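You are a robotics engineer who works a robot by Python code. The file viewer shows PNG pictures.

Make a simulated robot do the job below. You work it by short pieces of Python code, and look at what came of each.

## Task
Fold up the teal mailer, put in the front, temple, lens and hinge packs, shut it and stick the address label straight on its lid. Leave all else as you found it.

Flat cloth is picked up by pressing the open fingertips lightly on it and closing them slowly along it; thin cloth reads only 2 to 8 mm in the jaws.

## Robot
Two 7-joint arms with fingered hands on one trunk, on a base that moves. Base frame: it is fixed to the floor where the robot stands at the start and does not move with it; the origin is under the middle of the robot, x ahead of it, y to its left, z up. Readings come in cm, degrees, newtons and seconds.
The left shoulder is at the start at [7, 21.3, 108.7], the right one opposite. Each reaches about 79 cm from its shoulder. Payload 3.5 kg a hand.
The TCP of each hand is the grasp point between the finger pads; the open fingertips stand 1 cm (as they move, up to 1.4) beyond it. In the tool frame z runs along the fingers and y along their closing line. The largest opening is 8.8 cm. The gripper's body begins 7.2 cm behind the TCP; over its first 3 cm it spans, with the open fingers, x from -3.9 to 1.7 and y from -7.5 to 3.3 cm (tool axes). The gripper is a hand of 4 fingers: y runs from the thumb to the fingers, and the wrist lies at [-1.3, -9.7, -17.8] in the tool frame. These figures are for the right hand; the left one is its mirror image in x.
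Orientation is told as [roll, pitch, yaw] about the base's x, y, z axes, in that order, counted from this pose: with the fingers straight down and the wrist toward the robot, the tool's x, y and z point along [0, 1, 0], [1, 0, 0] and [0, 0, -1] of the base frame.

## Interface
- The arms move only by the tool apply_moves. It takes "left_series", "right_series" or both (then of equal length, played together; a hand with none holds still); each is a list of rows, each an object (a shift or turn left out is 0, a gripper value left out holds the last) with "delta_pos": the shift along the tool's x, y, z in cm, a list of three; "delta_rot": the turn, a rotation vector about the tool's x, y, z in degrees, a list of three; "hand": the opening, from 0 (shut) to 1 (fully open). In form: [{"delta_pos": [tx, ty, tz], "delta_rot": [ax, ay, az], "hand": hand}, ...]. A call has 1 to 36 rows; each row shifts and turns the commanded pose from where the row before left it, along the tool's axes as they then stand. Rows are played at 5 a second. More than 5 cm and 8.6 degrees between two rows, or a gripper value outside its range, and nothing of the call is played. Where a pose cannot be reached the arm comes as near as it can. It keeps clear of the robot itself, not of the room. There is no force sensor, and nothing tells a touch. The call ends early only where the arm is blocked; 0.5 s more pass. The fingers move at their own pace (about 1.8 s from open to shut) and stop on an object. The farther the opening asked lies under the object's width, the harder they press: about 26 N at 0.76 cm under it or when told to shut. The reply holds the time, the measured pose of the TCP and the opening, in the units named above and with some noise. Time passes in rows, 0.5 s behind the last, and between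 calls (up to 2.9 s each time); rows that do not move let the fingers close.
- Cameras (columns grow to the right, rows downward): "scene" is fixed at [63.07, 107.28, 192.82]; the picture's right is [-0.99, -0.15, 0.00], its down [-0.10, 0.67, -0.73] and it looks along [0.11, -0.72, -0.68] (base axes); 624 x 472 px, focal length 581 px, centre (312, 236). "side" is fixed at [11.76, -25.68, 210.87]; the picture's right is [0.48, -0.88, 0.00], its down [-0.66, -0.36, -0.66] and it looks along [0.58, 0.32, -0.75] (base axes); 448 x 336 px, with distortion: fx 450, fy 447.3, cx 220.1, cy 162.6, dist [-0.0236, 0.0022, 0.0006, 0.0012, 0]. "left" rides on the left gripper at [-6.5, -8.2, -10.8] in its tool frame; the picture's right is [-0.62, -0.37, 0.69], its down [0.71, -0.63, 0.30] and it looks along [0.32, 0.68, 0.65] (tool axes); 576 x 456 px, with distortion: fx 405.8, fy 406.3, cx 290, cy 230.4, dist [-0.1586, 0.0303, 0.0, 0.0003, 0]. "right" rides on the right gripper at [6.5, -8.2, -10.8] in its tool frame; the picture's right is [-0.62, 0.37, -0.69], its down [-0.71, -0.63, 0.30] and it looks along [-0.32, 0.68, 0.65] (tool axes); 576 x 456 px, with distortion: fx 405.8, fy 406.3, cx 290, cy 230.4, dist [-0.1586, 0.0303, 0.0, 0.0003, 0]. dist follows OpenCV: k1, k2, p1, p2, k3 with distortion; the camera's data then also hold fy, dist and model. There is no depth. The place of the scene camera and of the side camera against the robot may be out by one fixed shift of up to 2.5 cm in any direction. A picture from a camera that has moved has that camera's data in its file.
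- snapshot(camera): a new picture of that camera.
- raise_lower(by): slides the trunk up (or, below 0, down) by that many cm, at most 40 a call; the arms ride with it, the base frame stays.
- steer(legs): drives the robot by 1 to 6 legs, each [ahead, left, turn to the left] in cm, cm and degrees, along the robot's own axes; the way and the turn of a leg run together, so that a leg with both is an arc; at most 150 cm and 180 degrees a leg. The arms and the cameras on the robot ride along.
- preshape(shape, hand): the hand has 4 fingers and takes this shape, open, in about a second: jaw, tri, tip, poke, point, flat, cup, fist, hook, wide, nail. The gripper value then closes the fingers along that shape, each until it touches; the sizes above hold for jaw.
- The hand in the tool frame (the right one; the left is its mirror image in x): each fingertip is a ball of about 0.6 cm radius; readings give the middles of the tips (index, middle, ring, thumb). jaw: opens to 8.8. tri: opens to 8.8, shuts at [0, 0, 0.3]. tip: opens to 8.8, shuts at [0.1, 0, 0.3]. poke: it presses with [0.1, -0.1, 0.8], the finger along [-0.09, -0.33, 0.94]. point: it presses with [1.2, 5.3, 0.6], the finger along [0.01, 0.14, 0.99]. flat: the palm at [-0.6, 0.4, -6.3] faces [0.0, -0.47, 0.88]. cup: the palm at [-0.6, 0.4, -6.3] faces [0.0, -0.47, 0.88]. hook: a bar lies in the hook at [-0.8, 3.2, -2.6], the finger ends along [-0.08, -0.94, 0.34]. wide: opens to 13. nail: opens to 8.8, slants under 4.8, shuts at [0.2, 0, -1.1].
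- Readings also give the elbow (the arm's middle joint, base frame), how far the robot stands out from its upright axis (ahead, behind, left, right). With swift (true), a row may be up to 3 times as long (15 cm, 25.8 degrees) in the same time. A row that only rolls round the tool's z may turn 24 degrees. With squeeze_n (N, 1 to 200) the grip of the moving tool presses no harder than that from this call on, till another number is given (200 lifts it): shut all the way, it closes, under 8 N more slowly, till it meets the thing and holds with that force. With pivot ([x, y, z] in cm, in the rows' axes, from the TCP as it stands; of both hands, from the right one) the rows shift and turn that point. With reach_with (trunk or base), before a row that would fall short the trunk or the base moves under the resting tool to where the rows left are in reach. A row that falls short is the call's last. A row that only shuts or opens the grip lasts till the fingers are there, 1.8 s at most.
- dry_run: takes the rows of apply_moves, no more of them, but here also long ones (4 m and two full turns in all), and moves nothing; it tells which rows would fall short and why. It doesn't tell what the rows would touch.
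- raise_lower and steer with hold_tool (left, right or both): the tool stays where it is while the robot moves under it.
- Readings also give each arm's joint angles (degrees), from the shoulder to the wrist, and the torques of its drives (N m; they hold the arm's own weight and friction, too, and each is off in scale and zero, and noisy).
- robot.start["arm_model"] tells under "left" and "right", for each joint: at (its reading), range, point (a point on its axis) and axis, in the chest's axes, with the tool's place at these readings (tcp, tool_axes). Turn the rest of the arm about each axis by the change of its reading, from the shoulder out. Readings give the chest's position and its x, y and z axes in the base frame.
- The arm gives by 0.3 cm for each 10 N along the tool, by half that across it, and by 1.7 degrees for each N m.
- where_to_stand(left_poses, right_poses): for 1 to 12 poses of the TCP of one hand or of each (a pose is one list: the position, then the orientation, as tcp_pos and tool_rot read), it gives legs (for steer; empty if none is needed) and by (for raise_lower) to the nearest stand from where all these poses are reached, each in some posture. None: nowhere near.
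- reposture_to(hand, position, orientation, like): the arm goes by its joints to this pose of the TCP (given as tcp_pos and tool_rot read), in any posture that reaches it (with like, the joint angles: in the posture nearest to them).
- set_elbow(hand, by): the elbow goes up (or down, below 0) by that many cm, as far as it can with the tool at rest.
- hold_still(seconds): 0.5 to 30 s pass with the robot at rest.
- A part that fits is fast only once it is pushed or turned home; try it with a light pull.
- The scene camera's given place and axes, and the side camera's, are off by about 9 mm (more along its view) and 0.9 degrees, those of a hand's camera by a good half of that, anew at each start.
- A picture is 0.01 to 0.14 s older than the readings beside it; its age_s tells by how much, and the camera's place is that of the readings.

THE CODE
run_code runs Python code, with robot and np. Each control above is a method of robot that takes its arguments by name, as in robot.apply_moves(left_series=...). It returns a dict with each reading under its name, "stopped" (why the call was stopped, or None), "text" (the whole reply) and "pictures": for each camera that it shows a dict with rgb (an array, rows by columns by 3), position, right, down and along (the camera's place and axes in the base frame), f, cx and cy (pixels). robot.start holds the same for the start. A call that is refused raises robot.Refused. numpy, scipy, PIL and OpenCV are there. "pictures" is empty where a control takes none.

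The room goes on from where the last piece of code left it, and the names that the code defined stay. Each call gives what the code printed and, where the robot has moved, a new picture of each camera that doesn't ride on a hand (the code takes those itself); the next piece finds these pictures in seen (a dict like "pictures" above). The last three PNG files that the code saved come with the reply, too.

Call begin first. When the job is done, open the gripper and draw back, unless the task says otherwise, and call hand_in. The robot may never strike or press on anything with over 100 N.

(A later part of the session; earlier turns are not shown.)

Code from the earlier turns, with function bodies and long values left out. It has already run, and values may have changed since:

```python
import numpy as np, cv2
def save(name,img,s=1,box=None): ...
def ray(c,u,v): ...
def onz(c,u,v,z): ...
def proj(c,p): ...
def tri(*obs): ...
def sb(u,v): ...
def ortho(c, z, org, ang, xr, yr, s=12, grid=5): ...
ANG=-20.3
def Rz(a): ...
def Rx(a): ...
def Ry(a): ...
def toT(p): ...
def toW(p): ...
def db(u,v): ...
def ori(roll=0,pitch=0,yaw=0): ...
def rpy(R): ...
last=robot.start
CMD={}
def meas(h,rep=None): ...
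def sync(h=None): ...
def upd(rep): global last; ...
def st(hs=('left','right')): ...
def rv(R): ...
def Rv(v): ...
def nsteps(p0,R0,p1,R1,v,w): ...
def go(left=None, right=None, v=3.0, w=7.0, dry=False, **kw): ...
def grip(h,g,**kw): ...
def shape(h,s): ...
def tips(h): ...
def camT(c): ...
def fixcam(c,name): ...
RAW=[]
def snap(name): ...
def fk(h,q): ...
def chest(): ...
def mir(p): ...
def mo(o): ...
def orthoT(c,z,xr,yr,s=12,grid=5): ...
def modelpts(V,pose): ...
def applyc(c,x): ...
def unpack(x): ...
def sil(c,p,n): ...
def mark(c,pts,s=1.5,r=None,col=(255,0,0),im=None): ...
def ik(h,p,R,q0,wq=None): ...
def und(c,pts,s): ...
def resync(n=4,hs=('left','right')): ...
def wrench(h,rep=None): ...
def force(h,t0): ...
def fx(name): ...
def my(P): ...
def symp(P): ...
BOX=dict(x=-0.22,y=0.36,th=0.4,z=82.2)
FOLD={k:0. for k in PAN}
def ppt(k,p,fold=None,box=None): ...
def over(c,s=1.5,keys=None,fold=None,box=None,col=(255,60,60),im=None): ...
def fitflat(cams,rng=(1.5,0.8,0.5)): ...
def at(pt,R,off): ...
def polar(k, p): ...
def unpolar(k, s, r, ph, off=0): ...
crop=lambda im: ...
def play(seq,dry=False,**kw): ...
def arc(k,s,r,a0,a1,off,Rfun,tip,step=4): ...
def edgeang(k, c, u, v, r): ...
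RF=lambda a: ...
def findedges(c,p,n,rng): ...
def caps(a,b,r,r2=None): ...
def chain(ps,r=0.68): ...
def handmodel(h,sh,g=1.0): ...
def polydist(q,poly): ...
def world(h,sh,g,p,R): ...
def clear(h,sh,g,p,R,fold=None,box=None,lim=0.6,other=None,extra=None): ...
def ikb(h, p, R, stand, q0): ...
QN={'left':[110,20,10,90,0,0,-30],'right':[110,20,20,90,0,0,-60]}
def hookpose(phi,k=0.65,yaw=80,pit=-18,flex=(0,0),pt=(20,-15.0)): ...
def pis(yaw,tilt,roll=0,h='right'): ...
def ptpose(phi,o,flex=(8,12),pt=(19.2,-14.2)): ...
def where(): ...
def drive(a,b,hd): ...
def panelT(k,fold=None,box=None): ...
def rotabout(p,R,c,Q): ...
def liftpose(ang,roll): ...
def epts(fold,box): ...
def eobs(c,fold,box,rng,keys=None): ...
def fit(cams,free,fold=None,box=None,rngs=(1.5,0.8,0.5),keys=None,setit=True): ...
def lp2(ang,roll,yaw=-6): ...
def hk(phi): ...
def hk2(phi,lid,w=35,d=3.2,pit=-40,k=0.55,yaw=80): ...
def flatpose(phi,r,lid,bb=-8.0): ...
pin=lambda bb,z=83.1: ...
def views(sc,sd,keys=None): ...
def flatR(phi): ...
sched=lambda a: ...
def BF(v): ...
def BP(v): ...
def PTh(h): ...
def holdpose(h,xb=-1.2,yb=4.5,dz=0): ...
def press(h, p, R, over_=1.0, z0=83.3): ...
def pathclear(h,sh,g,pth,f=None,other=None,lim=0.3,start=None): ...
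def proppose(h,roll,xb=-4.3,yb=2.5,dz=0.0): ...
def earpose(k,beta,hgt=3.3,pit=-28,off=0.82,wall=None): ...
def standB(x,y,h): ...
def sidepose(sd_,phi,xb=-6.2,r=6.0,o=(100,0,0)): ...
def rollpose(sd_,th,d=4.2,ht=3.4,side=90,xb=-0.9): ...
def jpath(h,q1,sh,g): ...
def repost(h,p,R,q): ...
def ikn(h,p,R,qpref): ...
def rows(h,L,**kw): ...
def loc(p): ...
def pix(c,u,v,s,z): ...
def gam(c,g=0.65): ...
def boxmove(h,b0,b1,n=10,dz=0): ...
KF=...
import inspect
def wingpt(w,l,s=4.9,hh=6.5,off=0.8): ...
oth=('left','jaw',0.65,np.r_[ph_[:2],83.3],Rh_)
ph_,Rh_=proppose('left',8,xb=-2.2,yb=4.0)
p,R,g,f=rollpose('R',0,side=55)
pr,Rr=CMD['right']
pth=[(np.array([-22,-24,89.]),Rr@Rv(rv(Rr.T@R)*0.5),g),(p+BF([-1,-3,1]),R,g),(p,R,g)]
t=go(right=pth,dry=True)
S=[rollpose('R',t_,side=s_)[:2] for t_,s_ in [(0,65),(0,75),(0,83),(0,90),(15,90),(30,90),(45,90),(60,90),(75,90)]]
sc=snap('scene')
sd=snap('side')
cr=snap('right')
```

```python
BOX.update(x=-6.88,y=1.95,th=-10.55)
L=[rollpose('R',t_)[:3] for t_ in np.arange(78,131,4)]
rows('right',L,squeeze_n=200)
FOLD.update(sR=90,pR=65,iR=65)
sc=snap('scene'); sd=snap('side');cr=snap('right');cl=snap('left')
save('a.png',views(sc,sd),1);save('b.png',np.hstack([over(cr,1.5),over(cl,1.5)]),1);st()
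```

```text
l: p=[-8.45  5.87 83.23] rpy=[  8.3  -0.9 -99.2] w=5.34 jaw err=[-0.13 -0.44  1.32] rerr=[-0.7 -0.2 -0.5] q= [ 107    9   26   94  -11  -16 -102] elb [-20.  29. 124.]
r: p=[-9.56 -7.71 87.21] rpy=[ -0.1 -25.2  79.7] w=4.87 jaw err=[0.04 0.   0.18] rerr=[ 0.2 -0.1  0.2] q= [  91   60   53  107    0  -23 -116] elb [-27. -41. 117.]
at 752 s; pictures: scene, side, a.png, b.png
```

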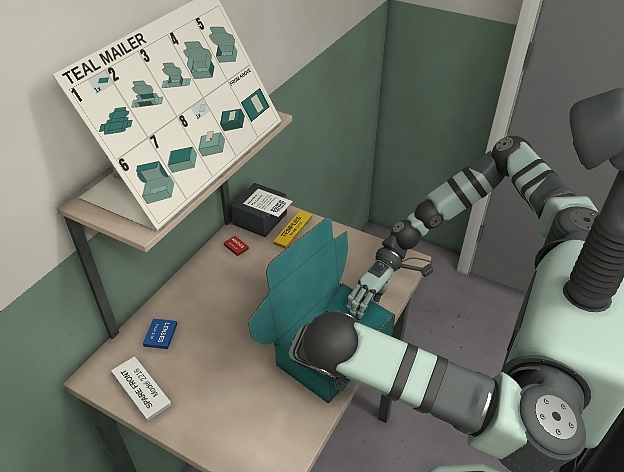

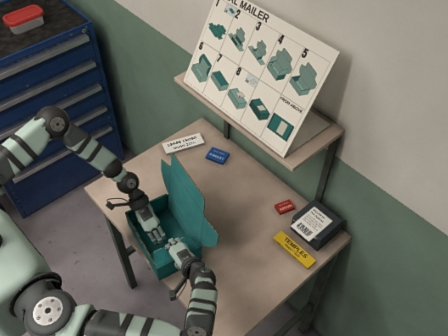

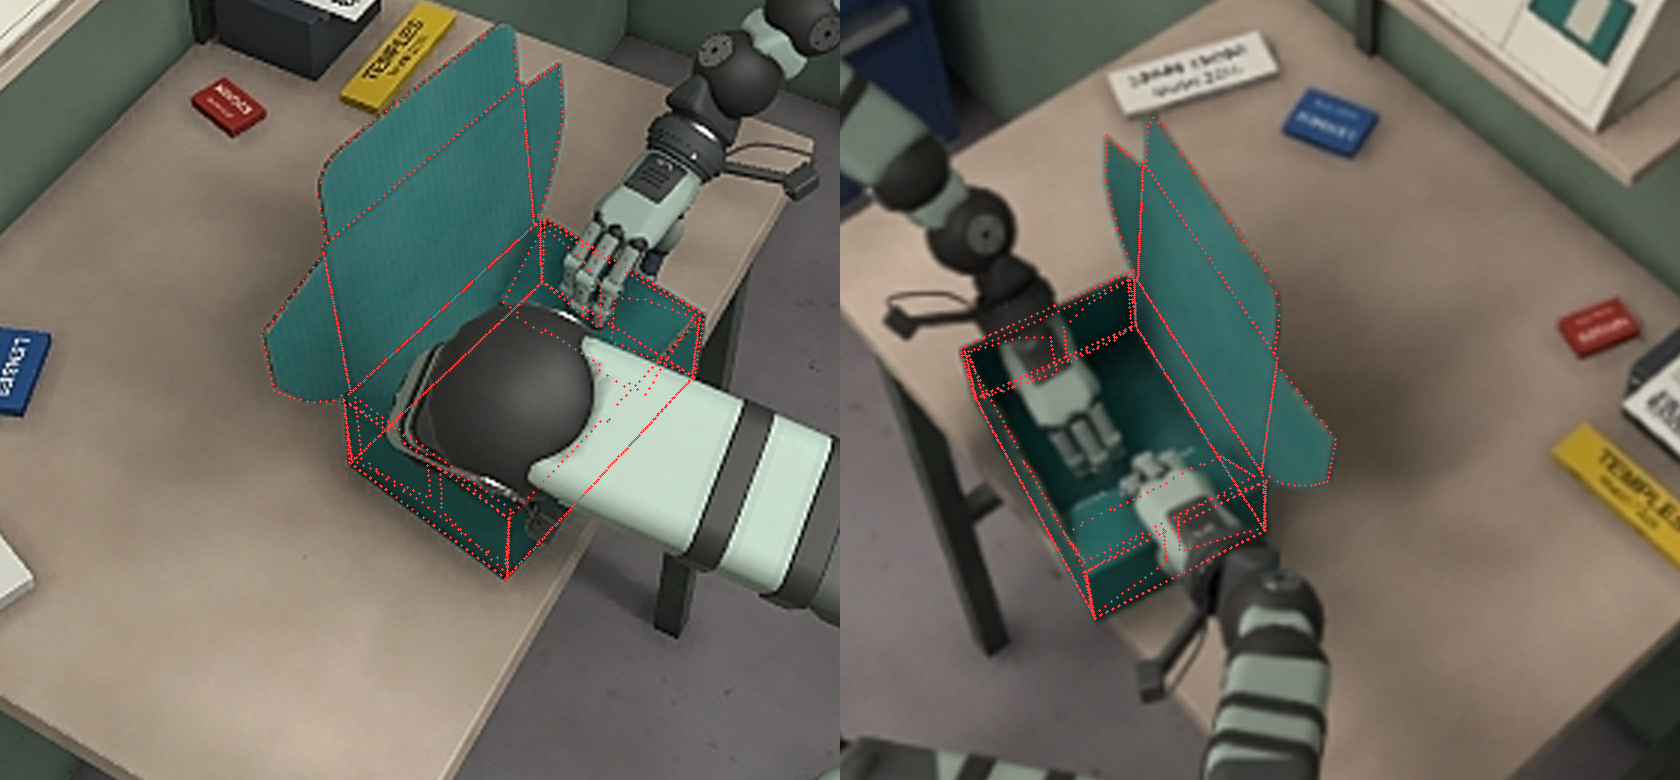

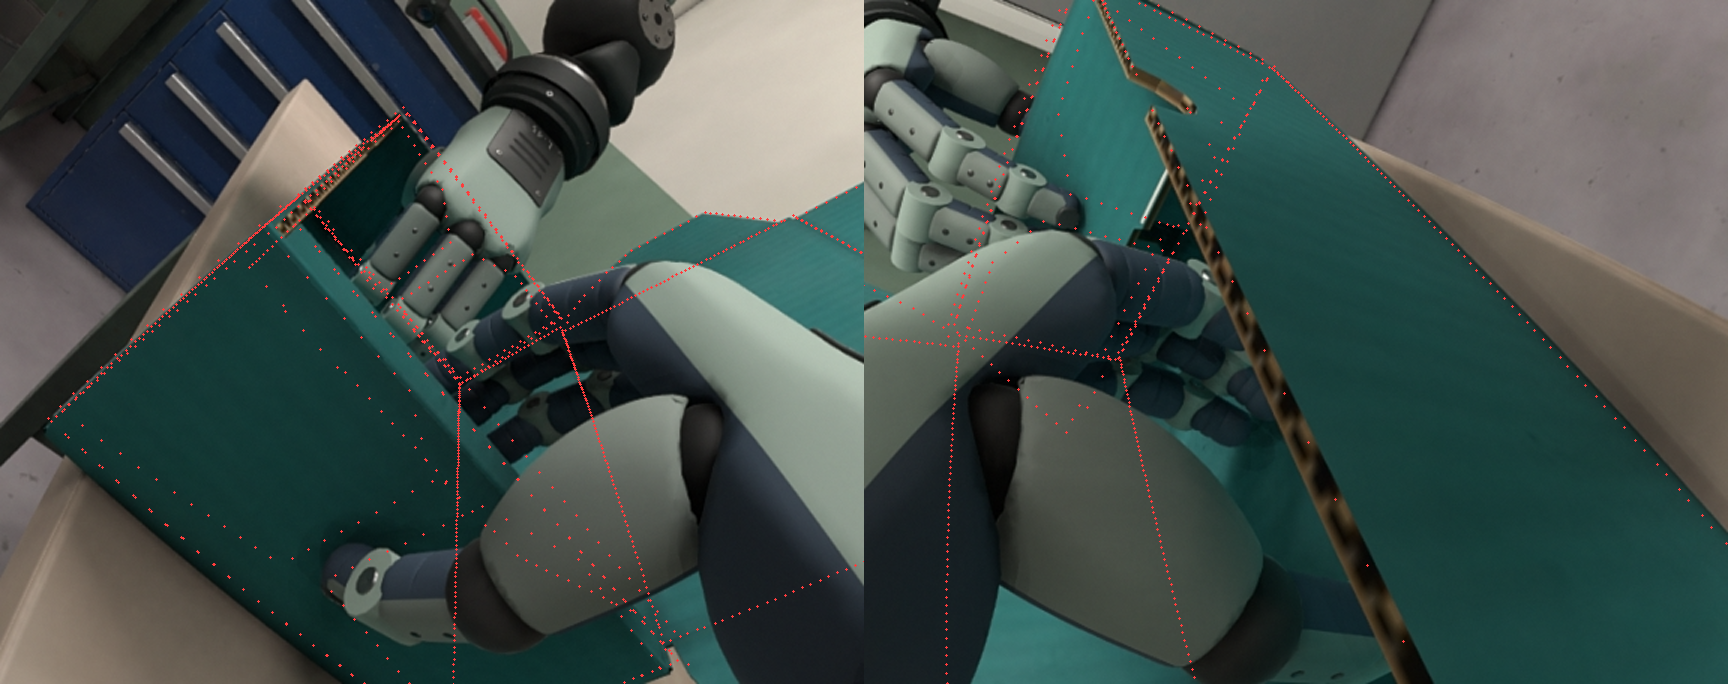

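```python
L=[rollpose('R',t_)[:3] for t_ in list(np.arange(134,181,4))+[180]]
rows('right',L)
st()
grip('right',0)
for i in range(8):
    upd(robot.hold_still(seconds=2));print(round(last['right_opening'],2) if 'right_opening' in last else [ (k,v) for k,v in last.items() if 'right' in k and ('open' in k or 'width' in k)],end=' ')
FOLD.update(sR=90,pR=90,iR=90,eFR=92,eBR=92)
sc=snap('scene'); sd=snap('side');cr=snap('right');cl=snap('left')
save('a.png',views(sc,sd),1);save('b.png',np.hstack([gam(cr),gam(cl)]),1.5);st()
```

```text
l: p=[-8.44  5.89 83.23] rpy=[  8.3  -0.9 -99.2] w=5.36 jaw err=[-0.11 -0.43  1.32] rerr=[-0.7 -0.2 -0.5] q= [ 107    9   26   94  -11  -16 -102] elb [-20.  29. 124.]
r: p=[-9.64 -8.79 85.95] rpy=[-0.2 -0.1 79.3] w=2.1 jaw err=[0.2  0.23 0.1 ] rerr=[ 0.1 -0.2 -0.2] q= [ 104   49   49  110   23  -10 -106] elb [-24. -38. 121.]
[('right_grip_width', 1.84)] [('right_grip_width', 1.76)] [('right_grip_width', 1.29)] [('right_grip_width', 0.92)] [('right_grip_width', 0.92)] [('right_grip_width', 0.83)] [('right_grip_width', 0.79)] [('right_grip_width', 0.86)] Traceback (most recent call last):
  File "code111", line 9, in <module>
    save('a.png',views(sc,sd),1);save('b.png',np.hstack([gam(cr),gam(cl)]),1.5);st()
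                                 ~~~~^^^^^^^^^^^^^^^^^^^^^^^^^^^^^^^^^^^^^^^^^^
  File "code1", line 10, in save
    img=cv2.resize(np.ascontiguousarray(img),None,fx=s,fy=s,interpolation=cv2.INTER_CUBIC)
cv2.error: OpenCV(4.12.0) :-1: error: (-5:Bad argument) in function 'resize'
> Overload resolution failed:
>  - src data type = object is not supported
>  - Expected Ptr<cv::UMat> for argument 'src'
at 773 s; pictures: scene, side, a.png
```

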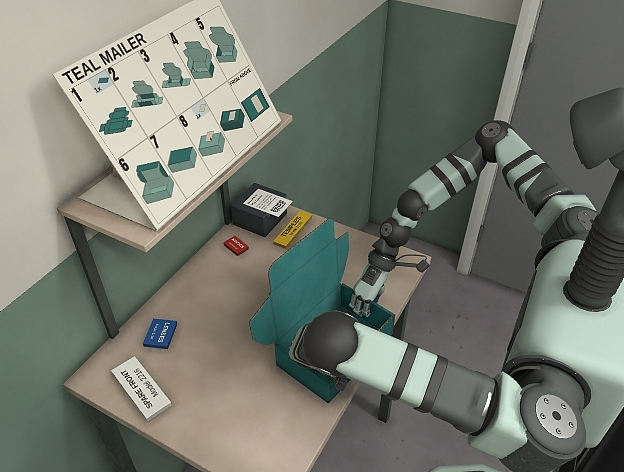

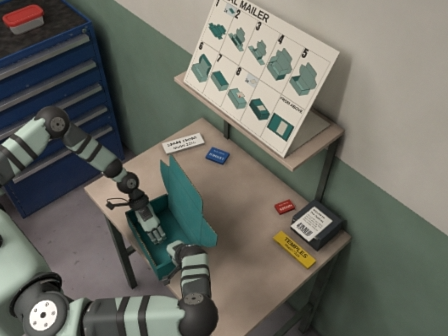

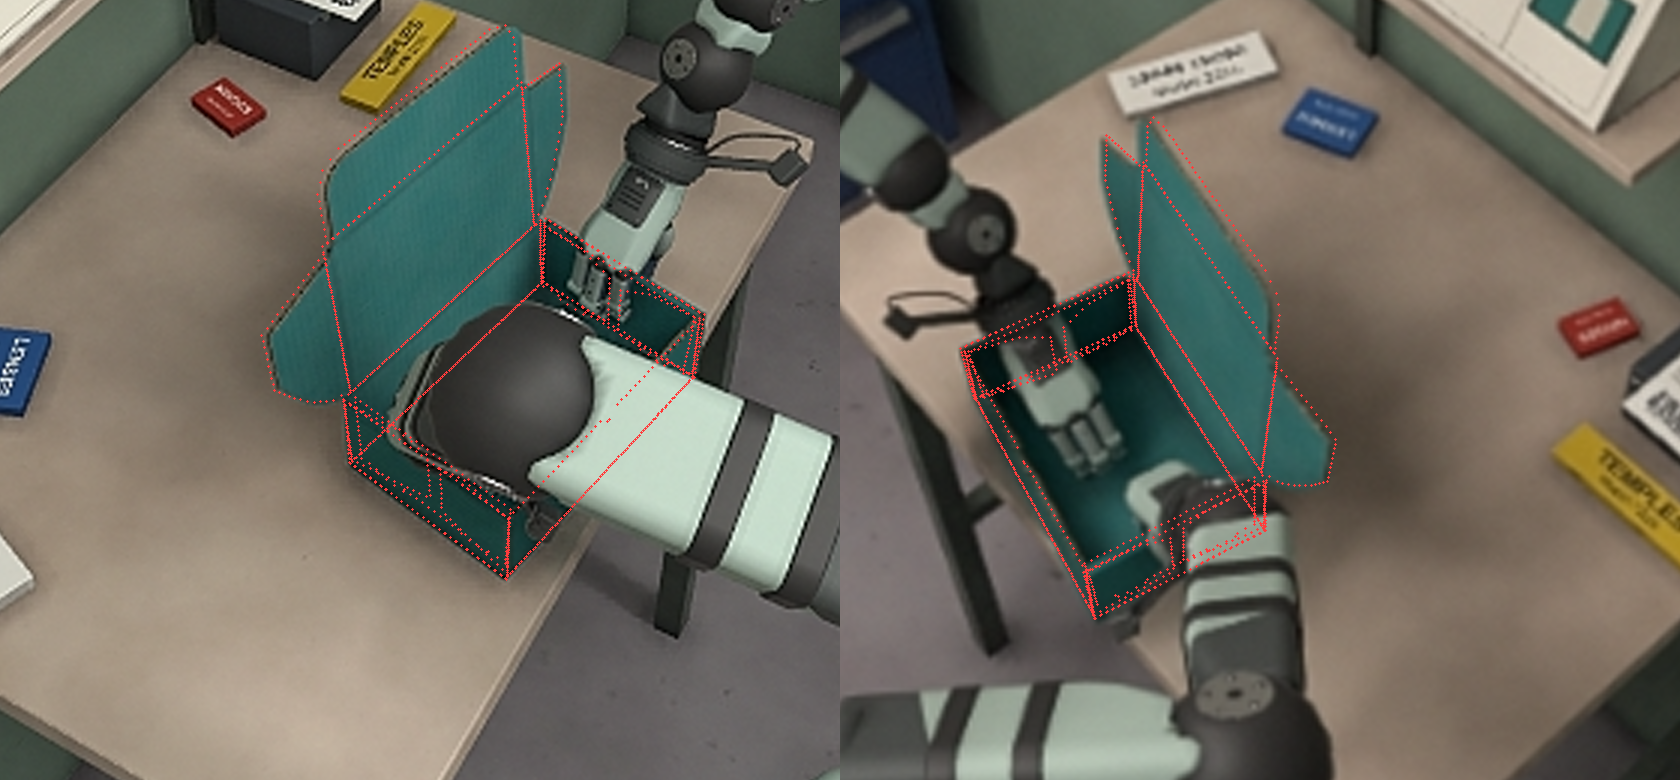

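```python
p,R=CMD['left']
go(left=(np.r_[p[:2],85.0],R),v=0.8)
go(left=(np.r_[p[:2]+[0,2],95.0],R),v=2)
cl=snap('left');save('a.png',gam(cl)['rgb'],1.6)
grip('right',0.45)
upd(robot.hold_still(seconds=2))
cl=snap('left');save('b.png',gam(cl)['rgb'],1.6);st()
```

```text
l: p=[-8.43  8.32 95.2 ] rpy=[  8.   -0.1 -98.9] w=5.48 jaw err=[-0.11  0.01  0.2 ] rerr=[ 0.2 -0.  -0.2] q= [128  14  27 105  -9 -25 -95] elb [-24.  32. 134.]
r: p=[-9.8  -9.01 85.95] rpy=[ 0.  -0.1 79.2] w=4.0 jaw err=[0.04 0.01 0.1 ] rerr=[ 0.1 -0.  -0.2] q= [ 104   50   49  111   23   -9 -106] elb [-24. -38. 121.]
at 780 s; pictures: scene, side, a.png, b.png
```

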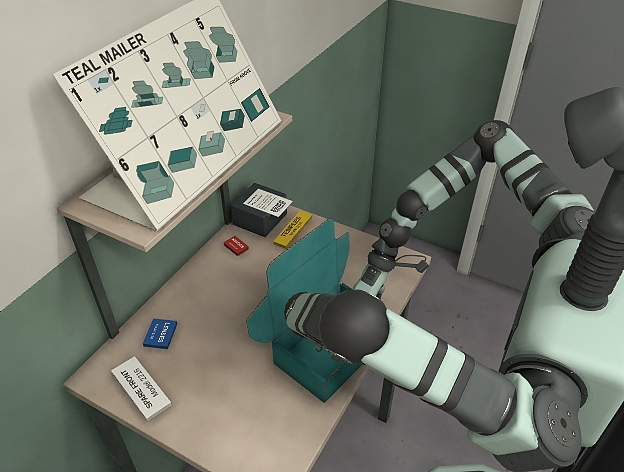

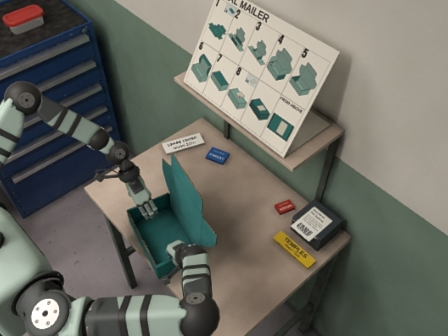

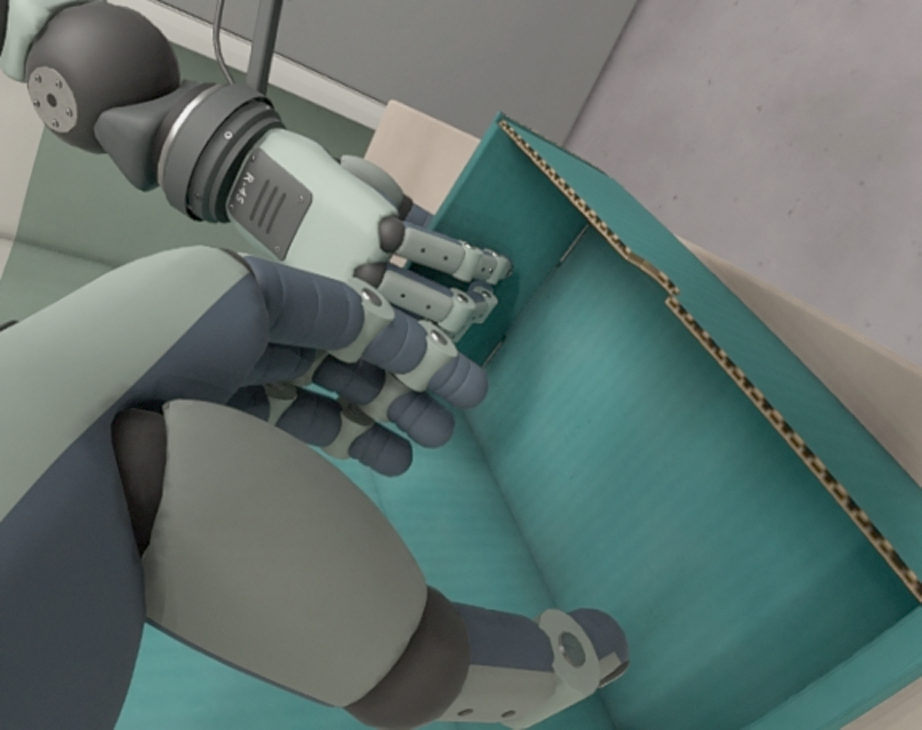

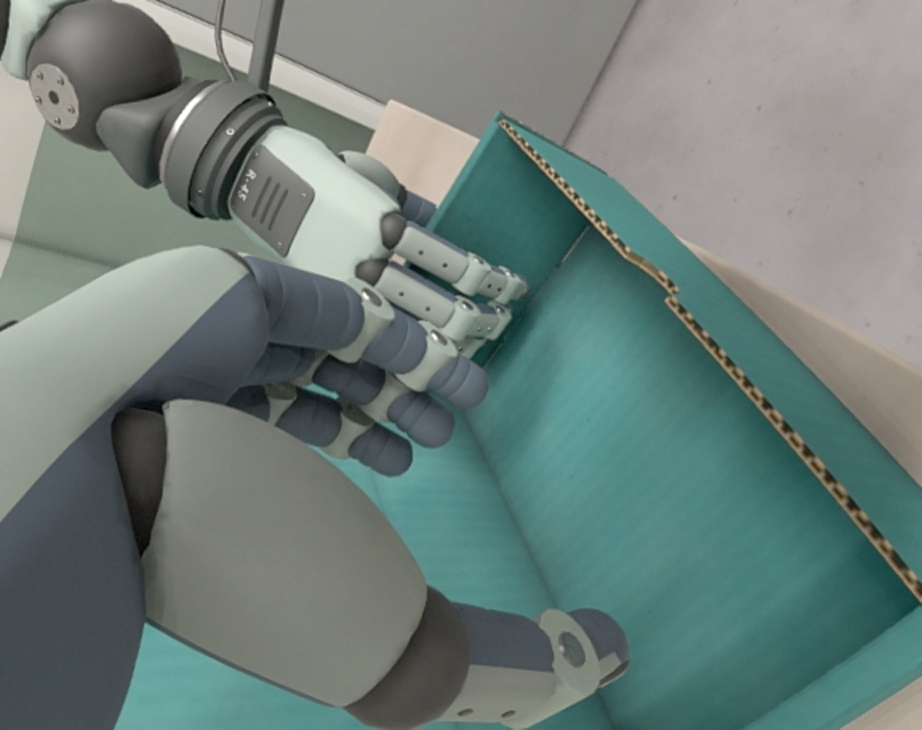

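```python
p,R=CMD['right']
go(right=[(p+[0,0,7],R),(p+[-1,-12,11],R)],v=2)
p,R=CMD['left']
go(left=(p+[-1,14,2],R),v=2.5)
sc=snap('scene'); sd=snap('side')
FOLD.update(B=89,lid=-4)
fit([sc,sd],['x','y','th','lid','B','wR','wL','F'],keys=KF+['F','pR','pL'])
save('a.png',views(sc,sd),1);st()
print(last['text'])
A=np.hstack([orthoT(sc,83.5,(15,42),(10,42),22,2),orthoT(sd,83.5,(15,42),(10,42),22,2)]);save('b.png',A,1)
A=np.hstack([orthoT(sc,83.5,(15,42),(-40,-8),22,2),orthoT(sd,83.5,(15,42),(-40,-8),22,2)]);save('c.png',A,1)
```

```text
fit {'x': '-6.40~0.1', 'y': '1.97~0.0', 'th': '-12.00~0.3', 'lid': '-2.95~1.8', 'B': '88.32~1.4', 'wR': '-13.56~1.5', 'wL': '0.33~1.8', 'F': '88.15~1.7'} [108, 126] 0.28
l: p=[-9.48 22.52 96.96] rpy=[  8.1  -0.2 -98.9] w=5.48 jaw err=[-0.16  0.2  -0.04] rerr=[ 0.1 -0.1 -0.2] q= [ 137   30   11  107  -10  -38 -110] elb [-29.  40. 135.]
r: p=[-10.72 -21.07  97.  ] rpy=[ 0.  -0.1 79.2] w=4.0 jaw err=[ 0.12 -0.05  0.15] rerr=[ 0.1 -0.  -0.2] q= [ 129   71   48  113   48  -29 -117] elb [-34. -44. 124.]
clock: 784.6
left_tcp_pos: [73.92, 47.41, 96.96]
left_tool_rot: [8.1, -0.2, -119.2]
left_grip_width: 5.48
left_shape: jaw
left_fingertips: [[-0.49, 3.31, 0.34], [0.95, 3.41, 0.27], [2.32, 3.45, 0.03], [-0.01, -3.54, 0.2]]
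left_joint angles: [136.9, 29.9, 11.1, 106.8, -9.7, -38.1, -110.1]
left_joint torques: [8.79, -3.52, 3.53, -1.59, -0.92, 0.09, 0.16]
left_elbow: [61.42, 70.59, 135.2]
right_tcp_pos: [57.64, 6.96, 97.0]
right_tool_rot: [0.0, -0.1, 58.9]
right_grip_width: 4.0
right_shape: jaw
right_fingertips: [[0.63, 2.49, 0.3], [-0.91, 2.47, 0.29], [-2.25, 2.53, 0.03], [-0.01, -2.66, 0.24]]
right_joint angles: [128.7, 71.0, 47.5, 112.8, 47.5, -29.1, -116.9]
right_joint torques: [8.35, -6.07, 5.56, -0.53, -0.7, -0.21, -0.04]
right_elbow: [27.89, -6.96, 123.9]
left joints allow a turn about the tool's z of: [90.0, -320.0]
trunk travel left (down, up): [-74.5, 9.5]
robot x, y, heading: [25.56, 44.49, -17.0]
stands out: [50.8, 26.5, 42.5, 55.9]
chest position: [25.56, 44.35, 118.13]
chest axes: [[0.9565, -0.2918, -0.003], [0.2918, 0.9565, 0.0008], [0.0026, -0.0016, 1.0]]
at 785 s; pictures: scene, side, a.png, b.png, c.png
```

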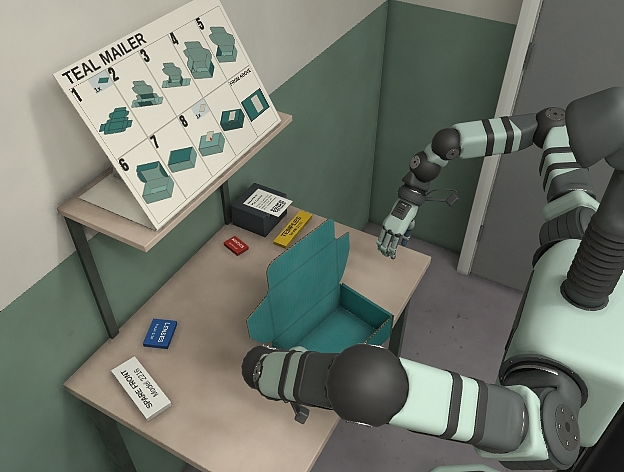

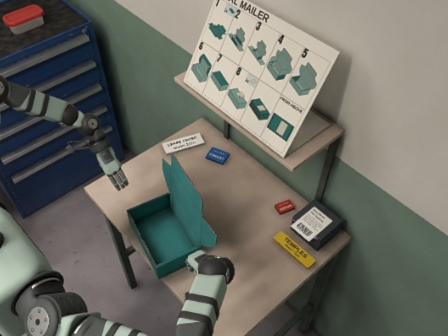

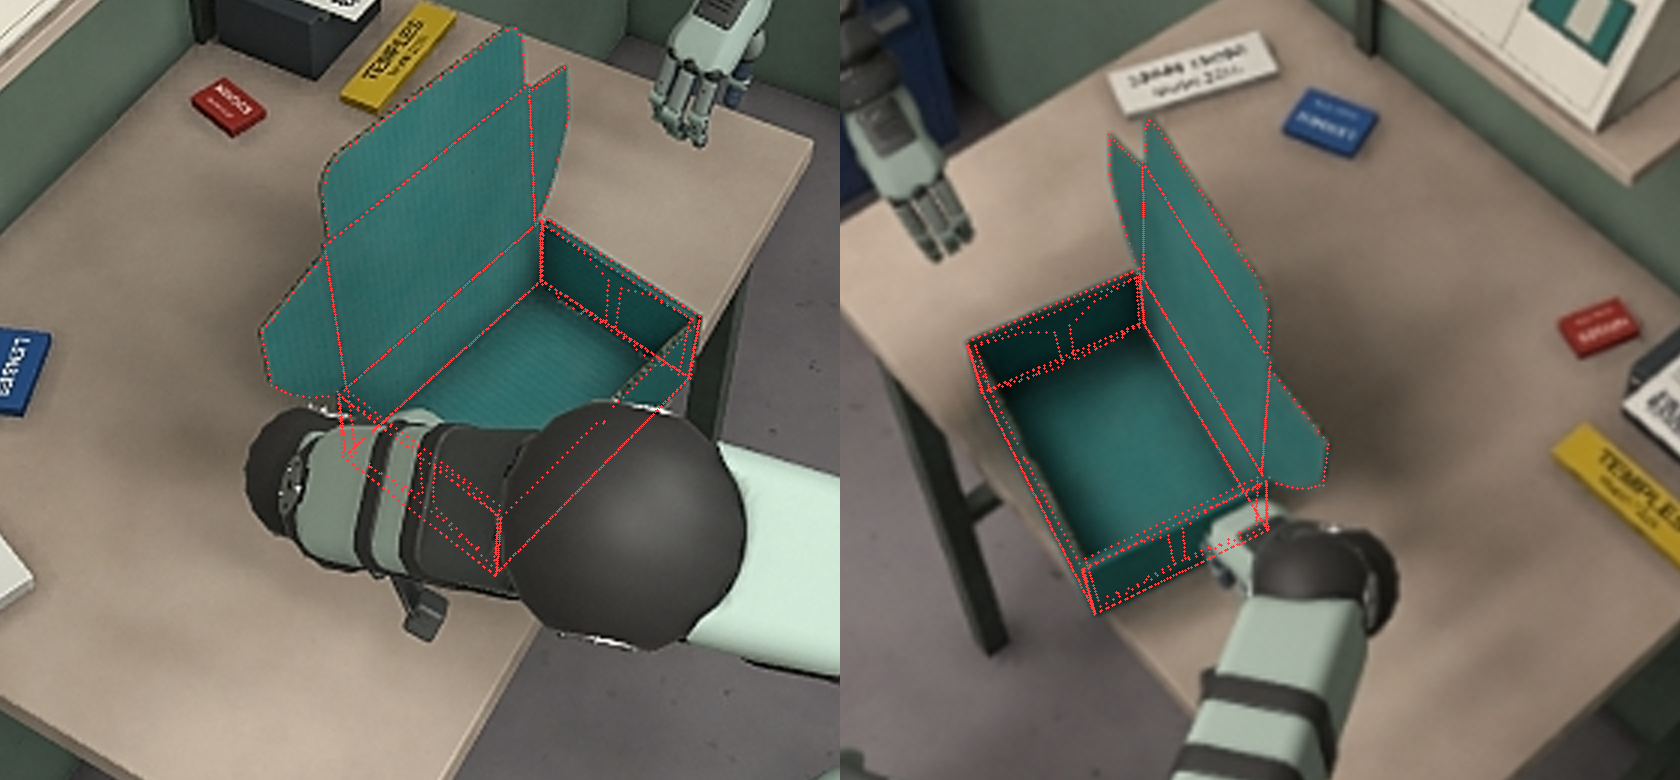

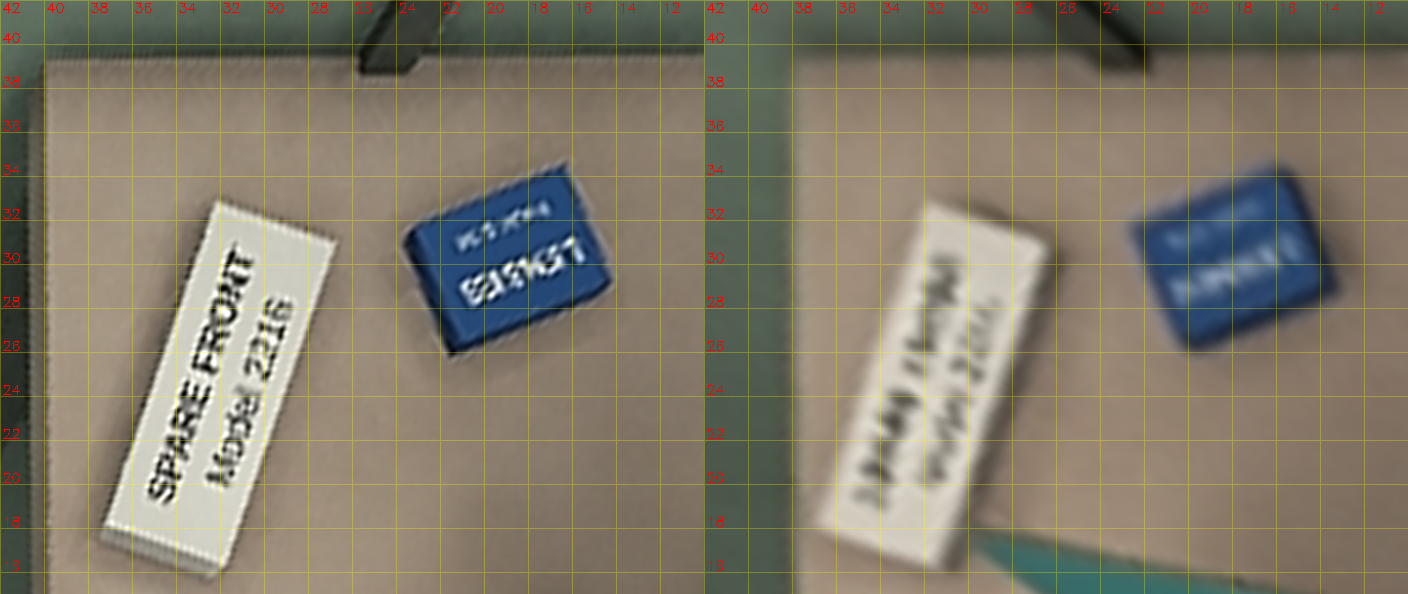

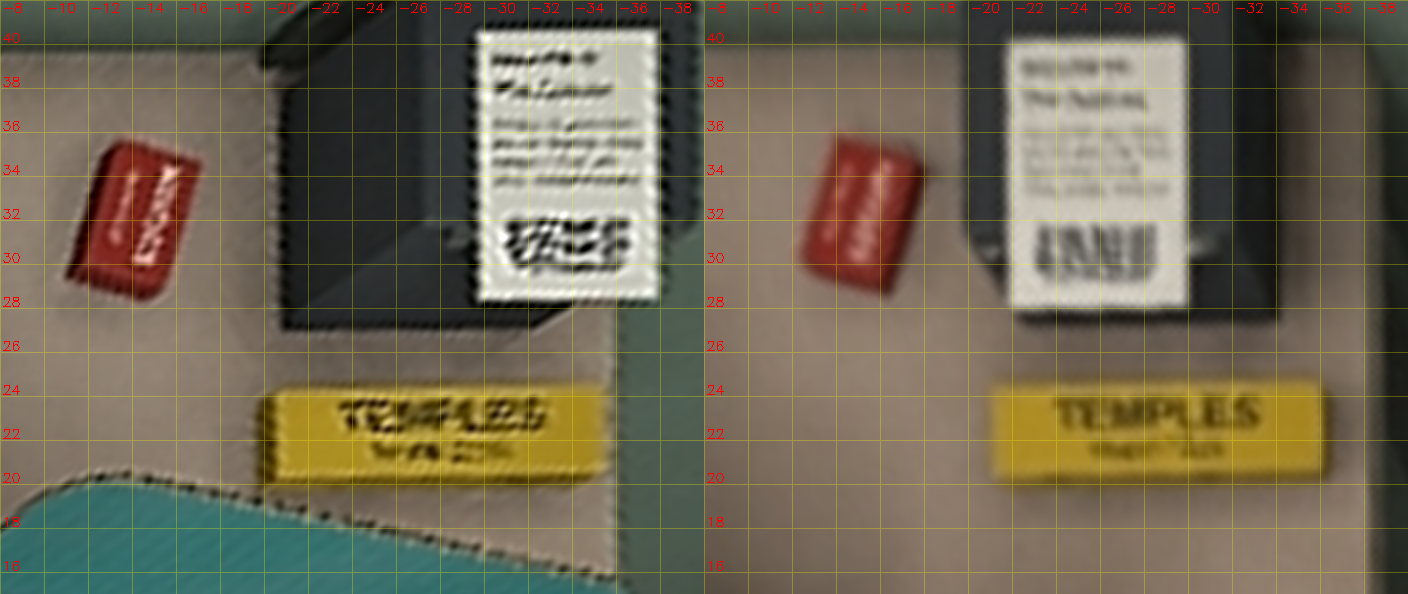

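```python
print([l for l in robot.start['text'].split('\n') if 'stands' in l or 'chest' in l or 'tcp' in l])
PK={'front':dict(c=(24.55,31.8),ang=-18.9,L=15.5,W=5.8),'temples':dict(c=(22.4,-28.3),ang=90.4,L=15,W=4.2),'lens':dict(c=(30.4,18.4),ang=-68,L=7.3,W=5.7),'hinges':dict(c=(32.35,-14.8),ang=-16,L=6,W=3.9)}
q=np.array(last['left_joint angles']);print(fk('left',q)[2].round(1))
def W6(p,R): return [float(x) for x in np.r_[toW(np.array(p,float)),rpy(Rz(ANG)@R)]]
r=robot.where_to_stand(left_poses=[W6([24.55,31.8,83.2],ori(0,0,-109)),W6([24.55,31.8,95],ori(0,0,-109))]);print(r['text'])
r=robot.where_to_stand(left_poses=[W6([30.4,18.4,83.2],ori(0,0,22)),W6([30.4,18.4,95],ori(0,0,22))]);print(r['text'])
r=robot.where_to_stand(right_poses=[W6([32.35,-14.8,83.2],ori(0,0,74)),W6([32.35,-14.8,95],ori(0,0,74))]);print(r['text'])
```

```text
['left_tcp_pos: [49.34, 27.04, 98.81]', 'right_tcp_pos: [45.1, -12.95, 103.42]', 'stands out: [55.7, 26.5, 32.5, 33.5]', 'chest position: [0.24, -0.08, 108.75]', 'chest axes: [[1.0, 0.0, -0.0024], [0.0, 1.0, -0.0002], [0.0024, 0.0002, 1.0]]']
[[ 6.7 14.5  0. ]
 [ 6.7 21.3  0. ]
 [12.  25.7  5.7]
 [26.4 35.5 17. ]
 [41.6 30.   1.5]
 [45.9 26.8 -3.3]
 [45.9 23.4 -7.6]]
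legs: [[37.5, 0.0, 0.0]]
by: 0.0
legs: [[22.5, -7.5, 0.0]]
by: -10.0
legs: [[30.0, -7.5, 0.0]]
by: -10.0
at 785 s; pictures: scene, side
```

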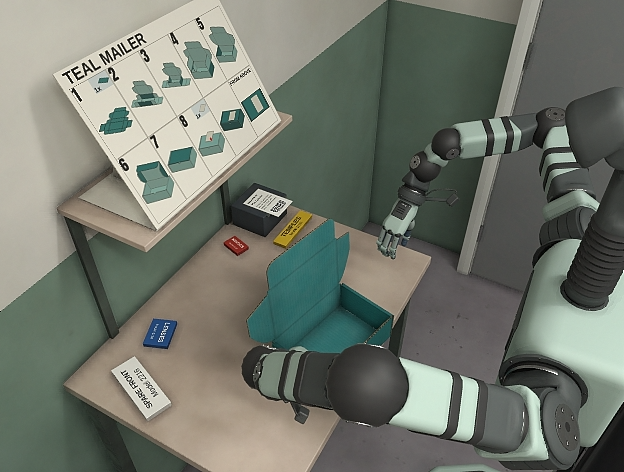

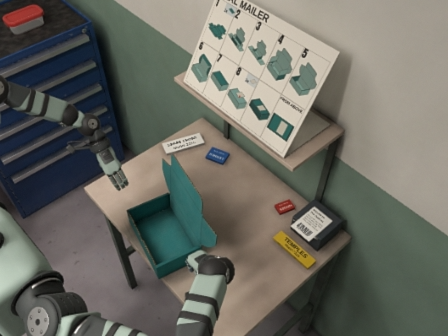

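```python
P0=robot.start['pictures'];print(P0.keys(),len(RAW))
save('a.png',np.hstack([cv2.resize(P0['scene']['rgb'],(936,708)),cv2.resize(P0['side']['rgb'],(944,708))]),1)
# hand camera pictures that look under the table or at the base
L=[(i,n,c) for i,(n,c) in enumerate(RAW) if n in('left','right')]
sel=sorted(L,key=lambda x:x[2]['position'][2])[:6]
save('b.png',np.vstack([np.hstack([gam(x[2])['rgb'] for x in sel[:3]]),np.hstack([gam(x[2])['rgb'] for x in sel[3:6]])]),1)
print([x[0] for x in sel])
save('c.png',np.hstack([gam(sc)['rgb'][236:,312:],cv2.resize(gam(sd)['rgb'][168:,:224],(315,236))]),3)
```

```text
dict_keys(['scene', 'right', 'left', 'side']) 239
[211, 157, 96, 132, 127, 152]
at 785 s; pictures: a.png, b.png, c.png
```

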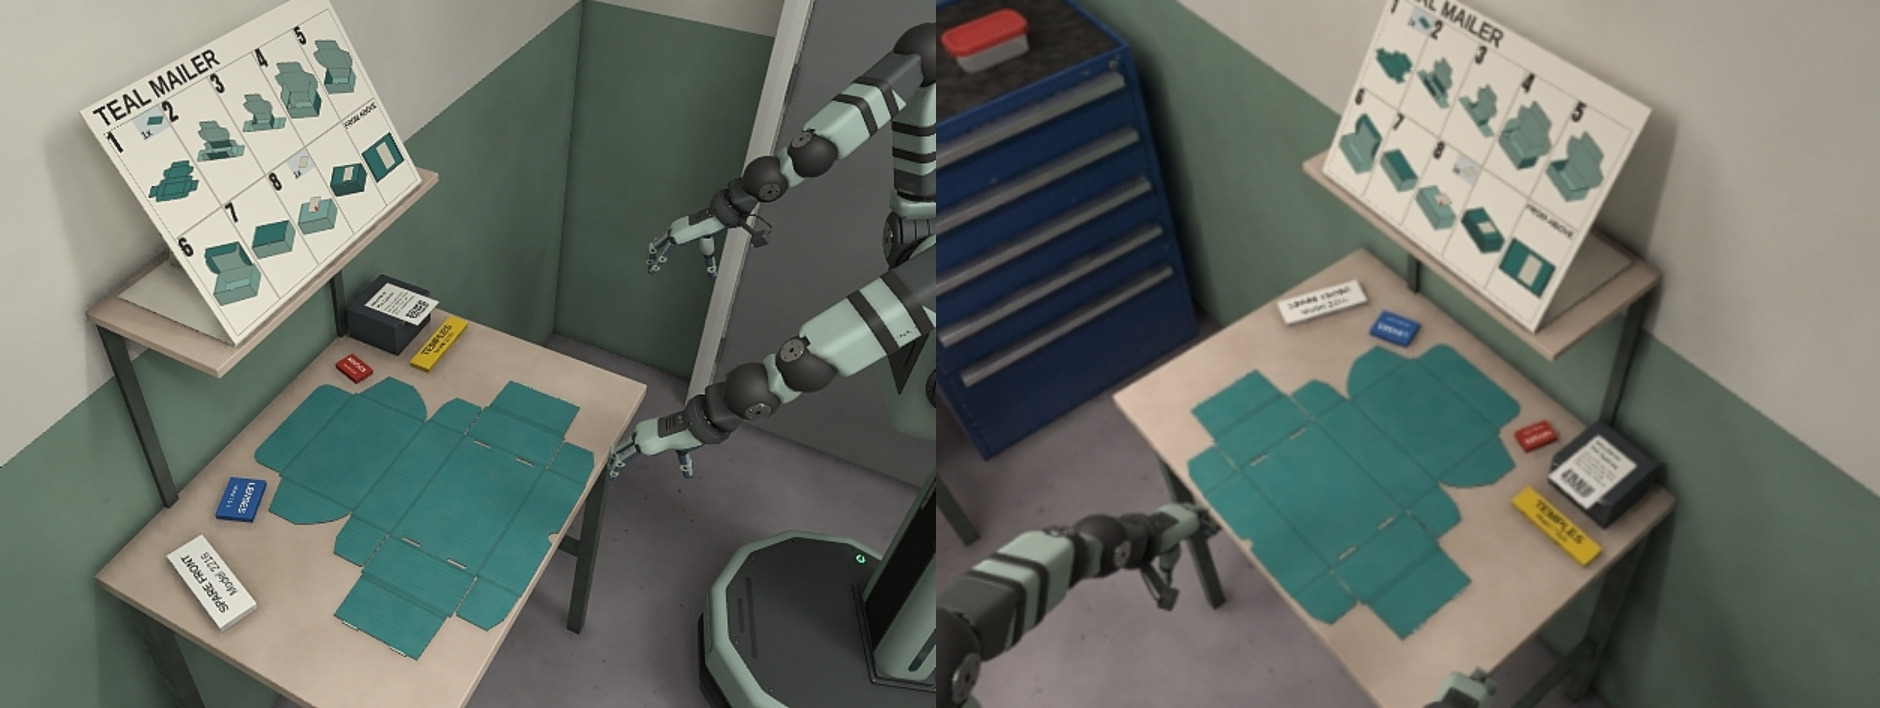

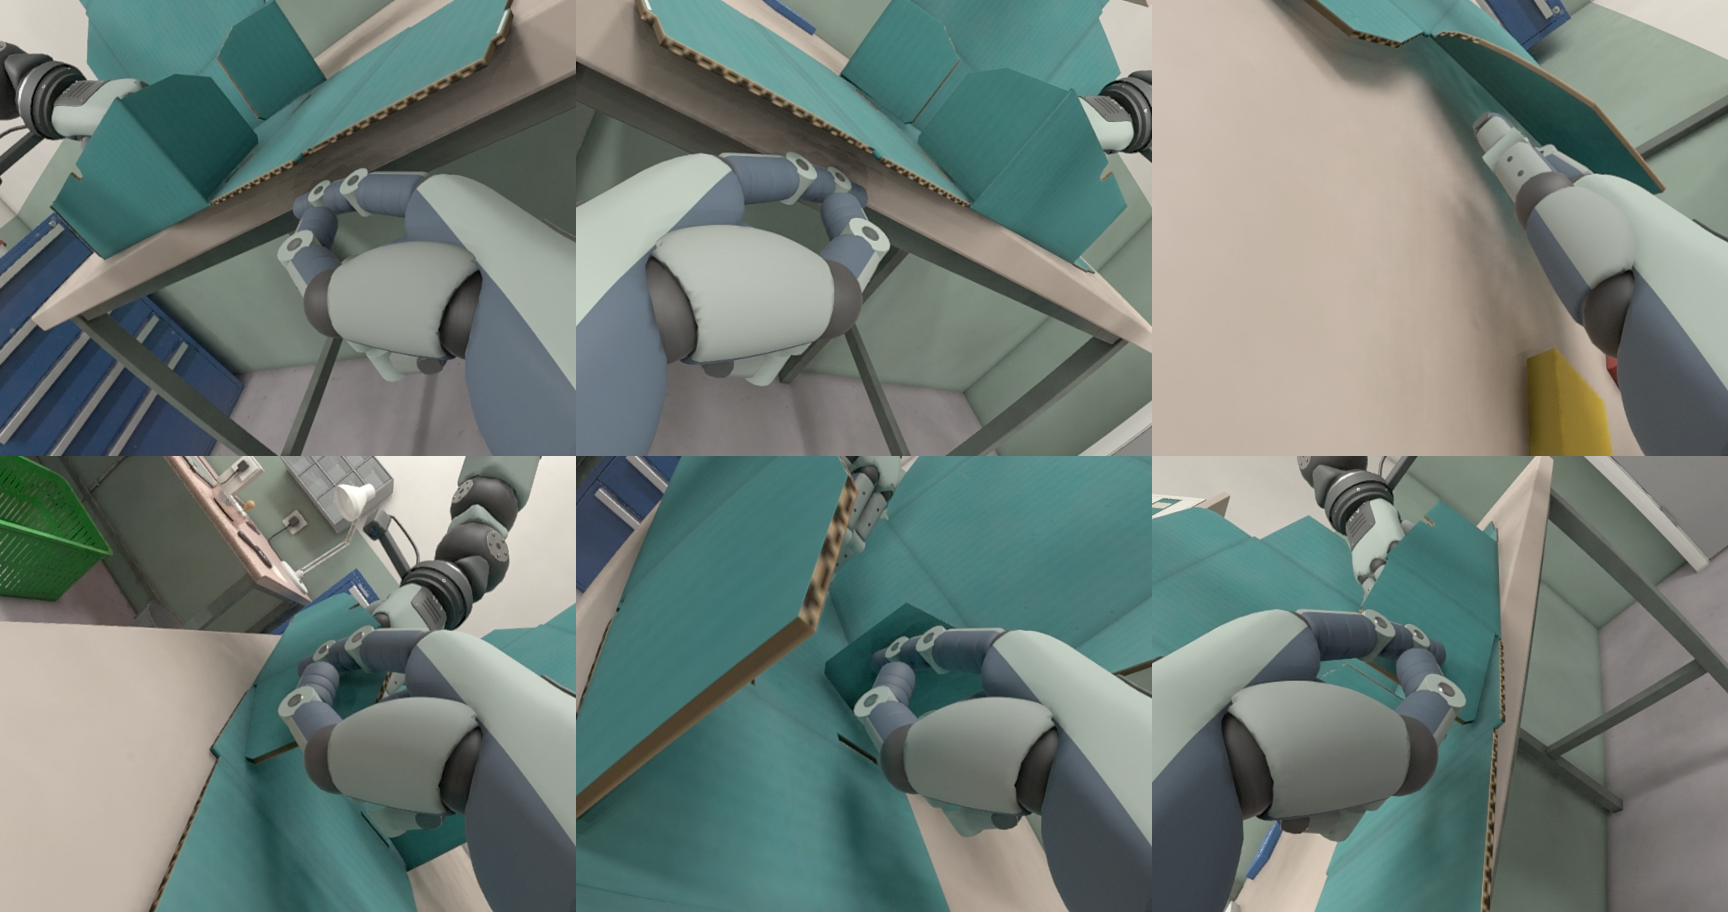

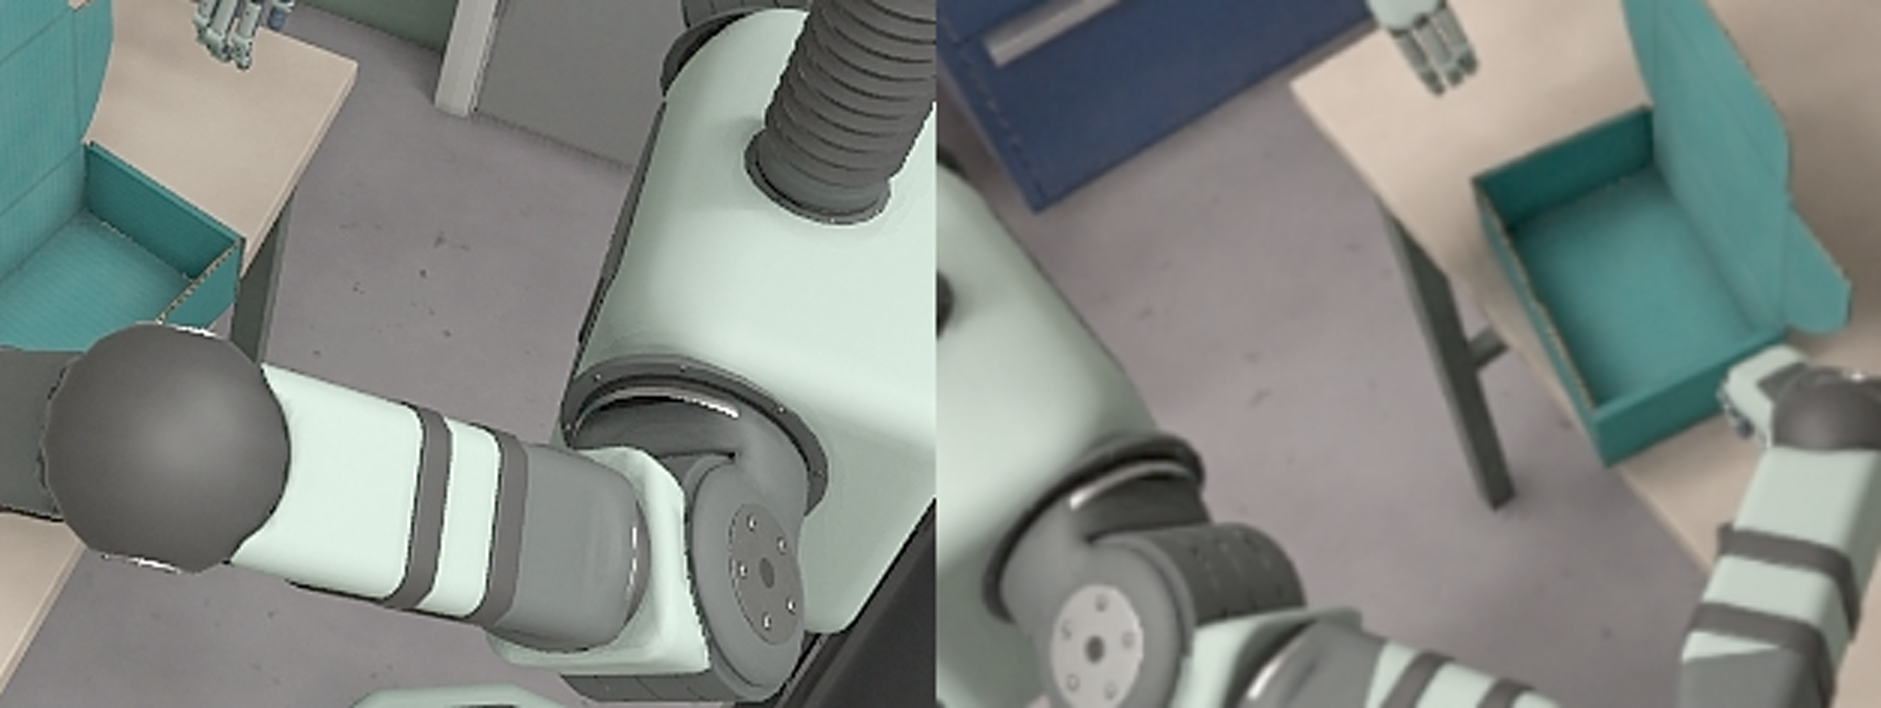

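```python
c0=fixcam(P0['scene'],'scene');s0=fixcam(P0['side'],'side')
print(toT([0,0,0]))
for z in (5,20,30):
    print(z,[toW(onz(c0,np.array(u)/1.5,z)).round(1)[:2].tolist() for u in [(699,650),(703,600),(720,560),(760,538),(810,530),(860,540),(706,690)]])
print('leg foot R',onz(c0,np.array((577,630))/1.5,0).round(1),'leg foot L',onz(s0,np.array((1215-936,605))/(708/336),0).round(1))
# chest front from the present scene picture
for u in [(570,400),(600,280),(650,130)]:
    for z in (118,105): print(u,z,(onz(sc,np.array([312+u[0]/3,236+u[1]/3]),z)-np.r_[where()[:2],0]).round(1))
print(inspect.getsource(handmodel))
```

```text
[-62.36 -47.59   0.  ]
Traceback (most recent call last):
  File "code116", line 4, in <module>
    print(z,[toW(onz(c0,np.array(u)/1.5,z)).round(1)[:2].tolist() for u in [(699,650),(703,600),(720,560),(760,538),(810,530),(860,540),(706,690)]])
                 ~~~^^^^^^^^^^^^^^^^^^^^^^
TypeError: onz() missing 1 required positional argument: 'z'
at 785 s; pictures: none, as the robot has not moved
```

```python
for z in (5,20,30):
    print(z,[toW(onz(c0,u[0]/1.5,u[1]/1.5,z)).round(1)[:2].tolist() for u in [(699,650),(703,600),(720,560),(760,538),(810,530),(860,540),(706,690)]])
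print('leg foot R',onz(c0,577/1.5,630/1.5,0).round(1),'leg foot L',onz(s0,(1215-936)/(708/336),605/(708/336),0).round(1))
for u in [(570,400),(600,280),(650,130)]:
    for z in (118,105): print(u,z,(onz(sc,312+u[0]/3,236+u[1]/3,z)-np.r_[where()[:2],0]).round(1))
```

```text
5 [[25.1, -1.5], [23.7, -14.9], [19.2, -27.2], [8.7, -35.7], [-4.3, -40.4], [-16.6, -39.3], [23.8, 8.0]]
20 [[28.0, 7.2], [26.8, -5.1], [22.5, -16.4], [12.9, -24.2], [1.0, -28.5], [-10.3, -27.5], [26.8, 16.0]]
30 [[29.9, 13.1], [28.8, 1.4], [24.8, -9.2], [15.7, -16.5], [4.5, -20.6], [-6.2, -19.7], [28.8, 21.3]]
leg foot R [-10.9 -33.8   0. ] leg foot L [-11.2  34.5   0. ]
(570, 400) 118 [ 11.9  13.4 118. ]
(570, 400) 105 [ 12.    3.2 105. ]
(600, 280) 118 [ 12.7   5.2 118. ]
(600, 280) 105 [ 12.9  -6.5 105. ]
(650, 130) 118 [ 13.2  -7.1 118. ]
(650, 130) 105 [ 13.5 -20.9 105. ]
at 785 s; pictures: none, as the robot has not moved
```

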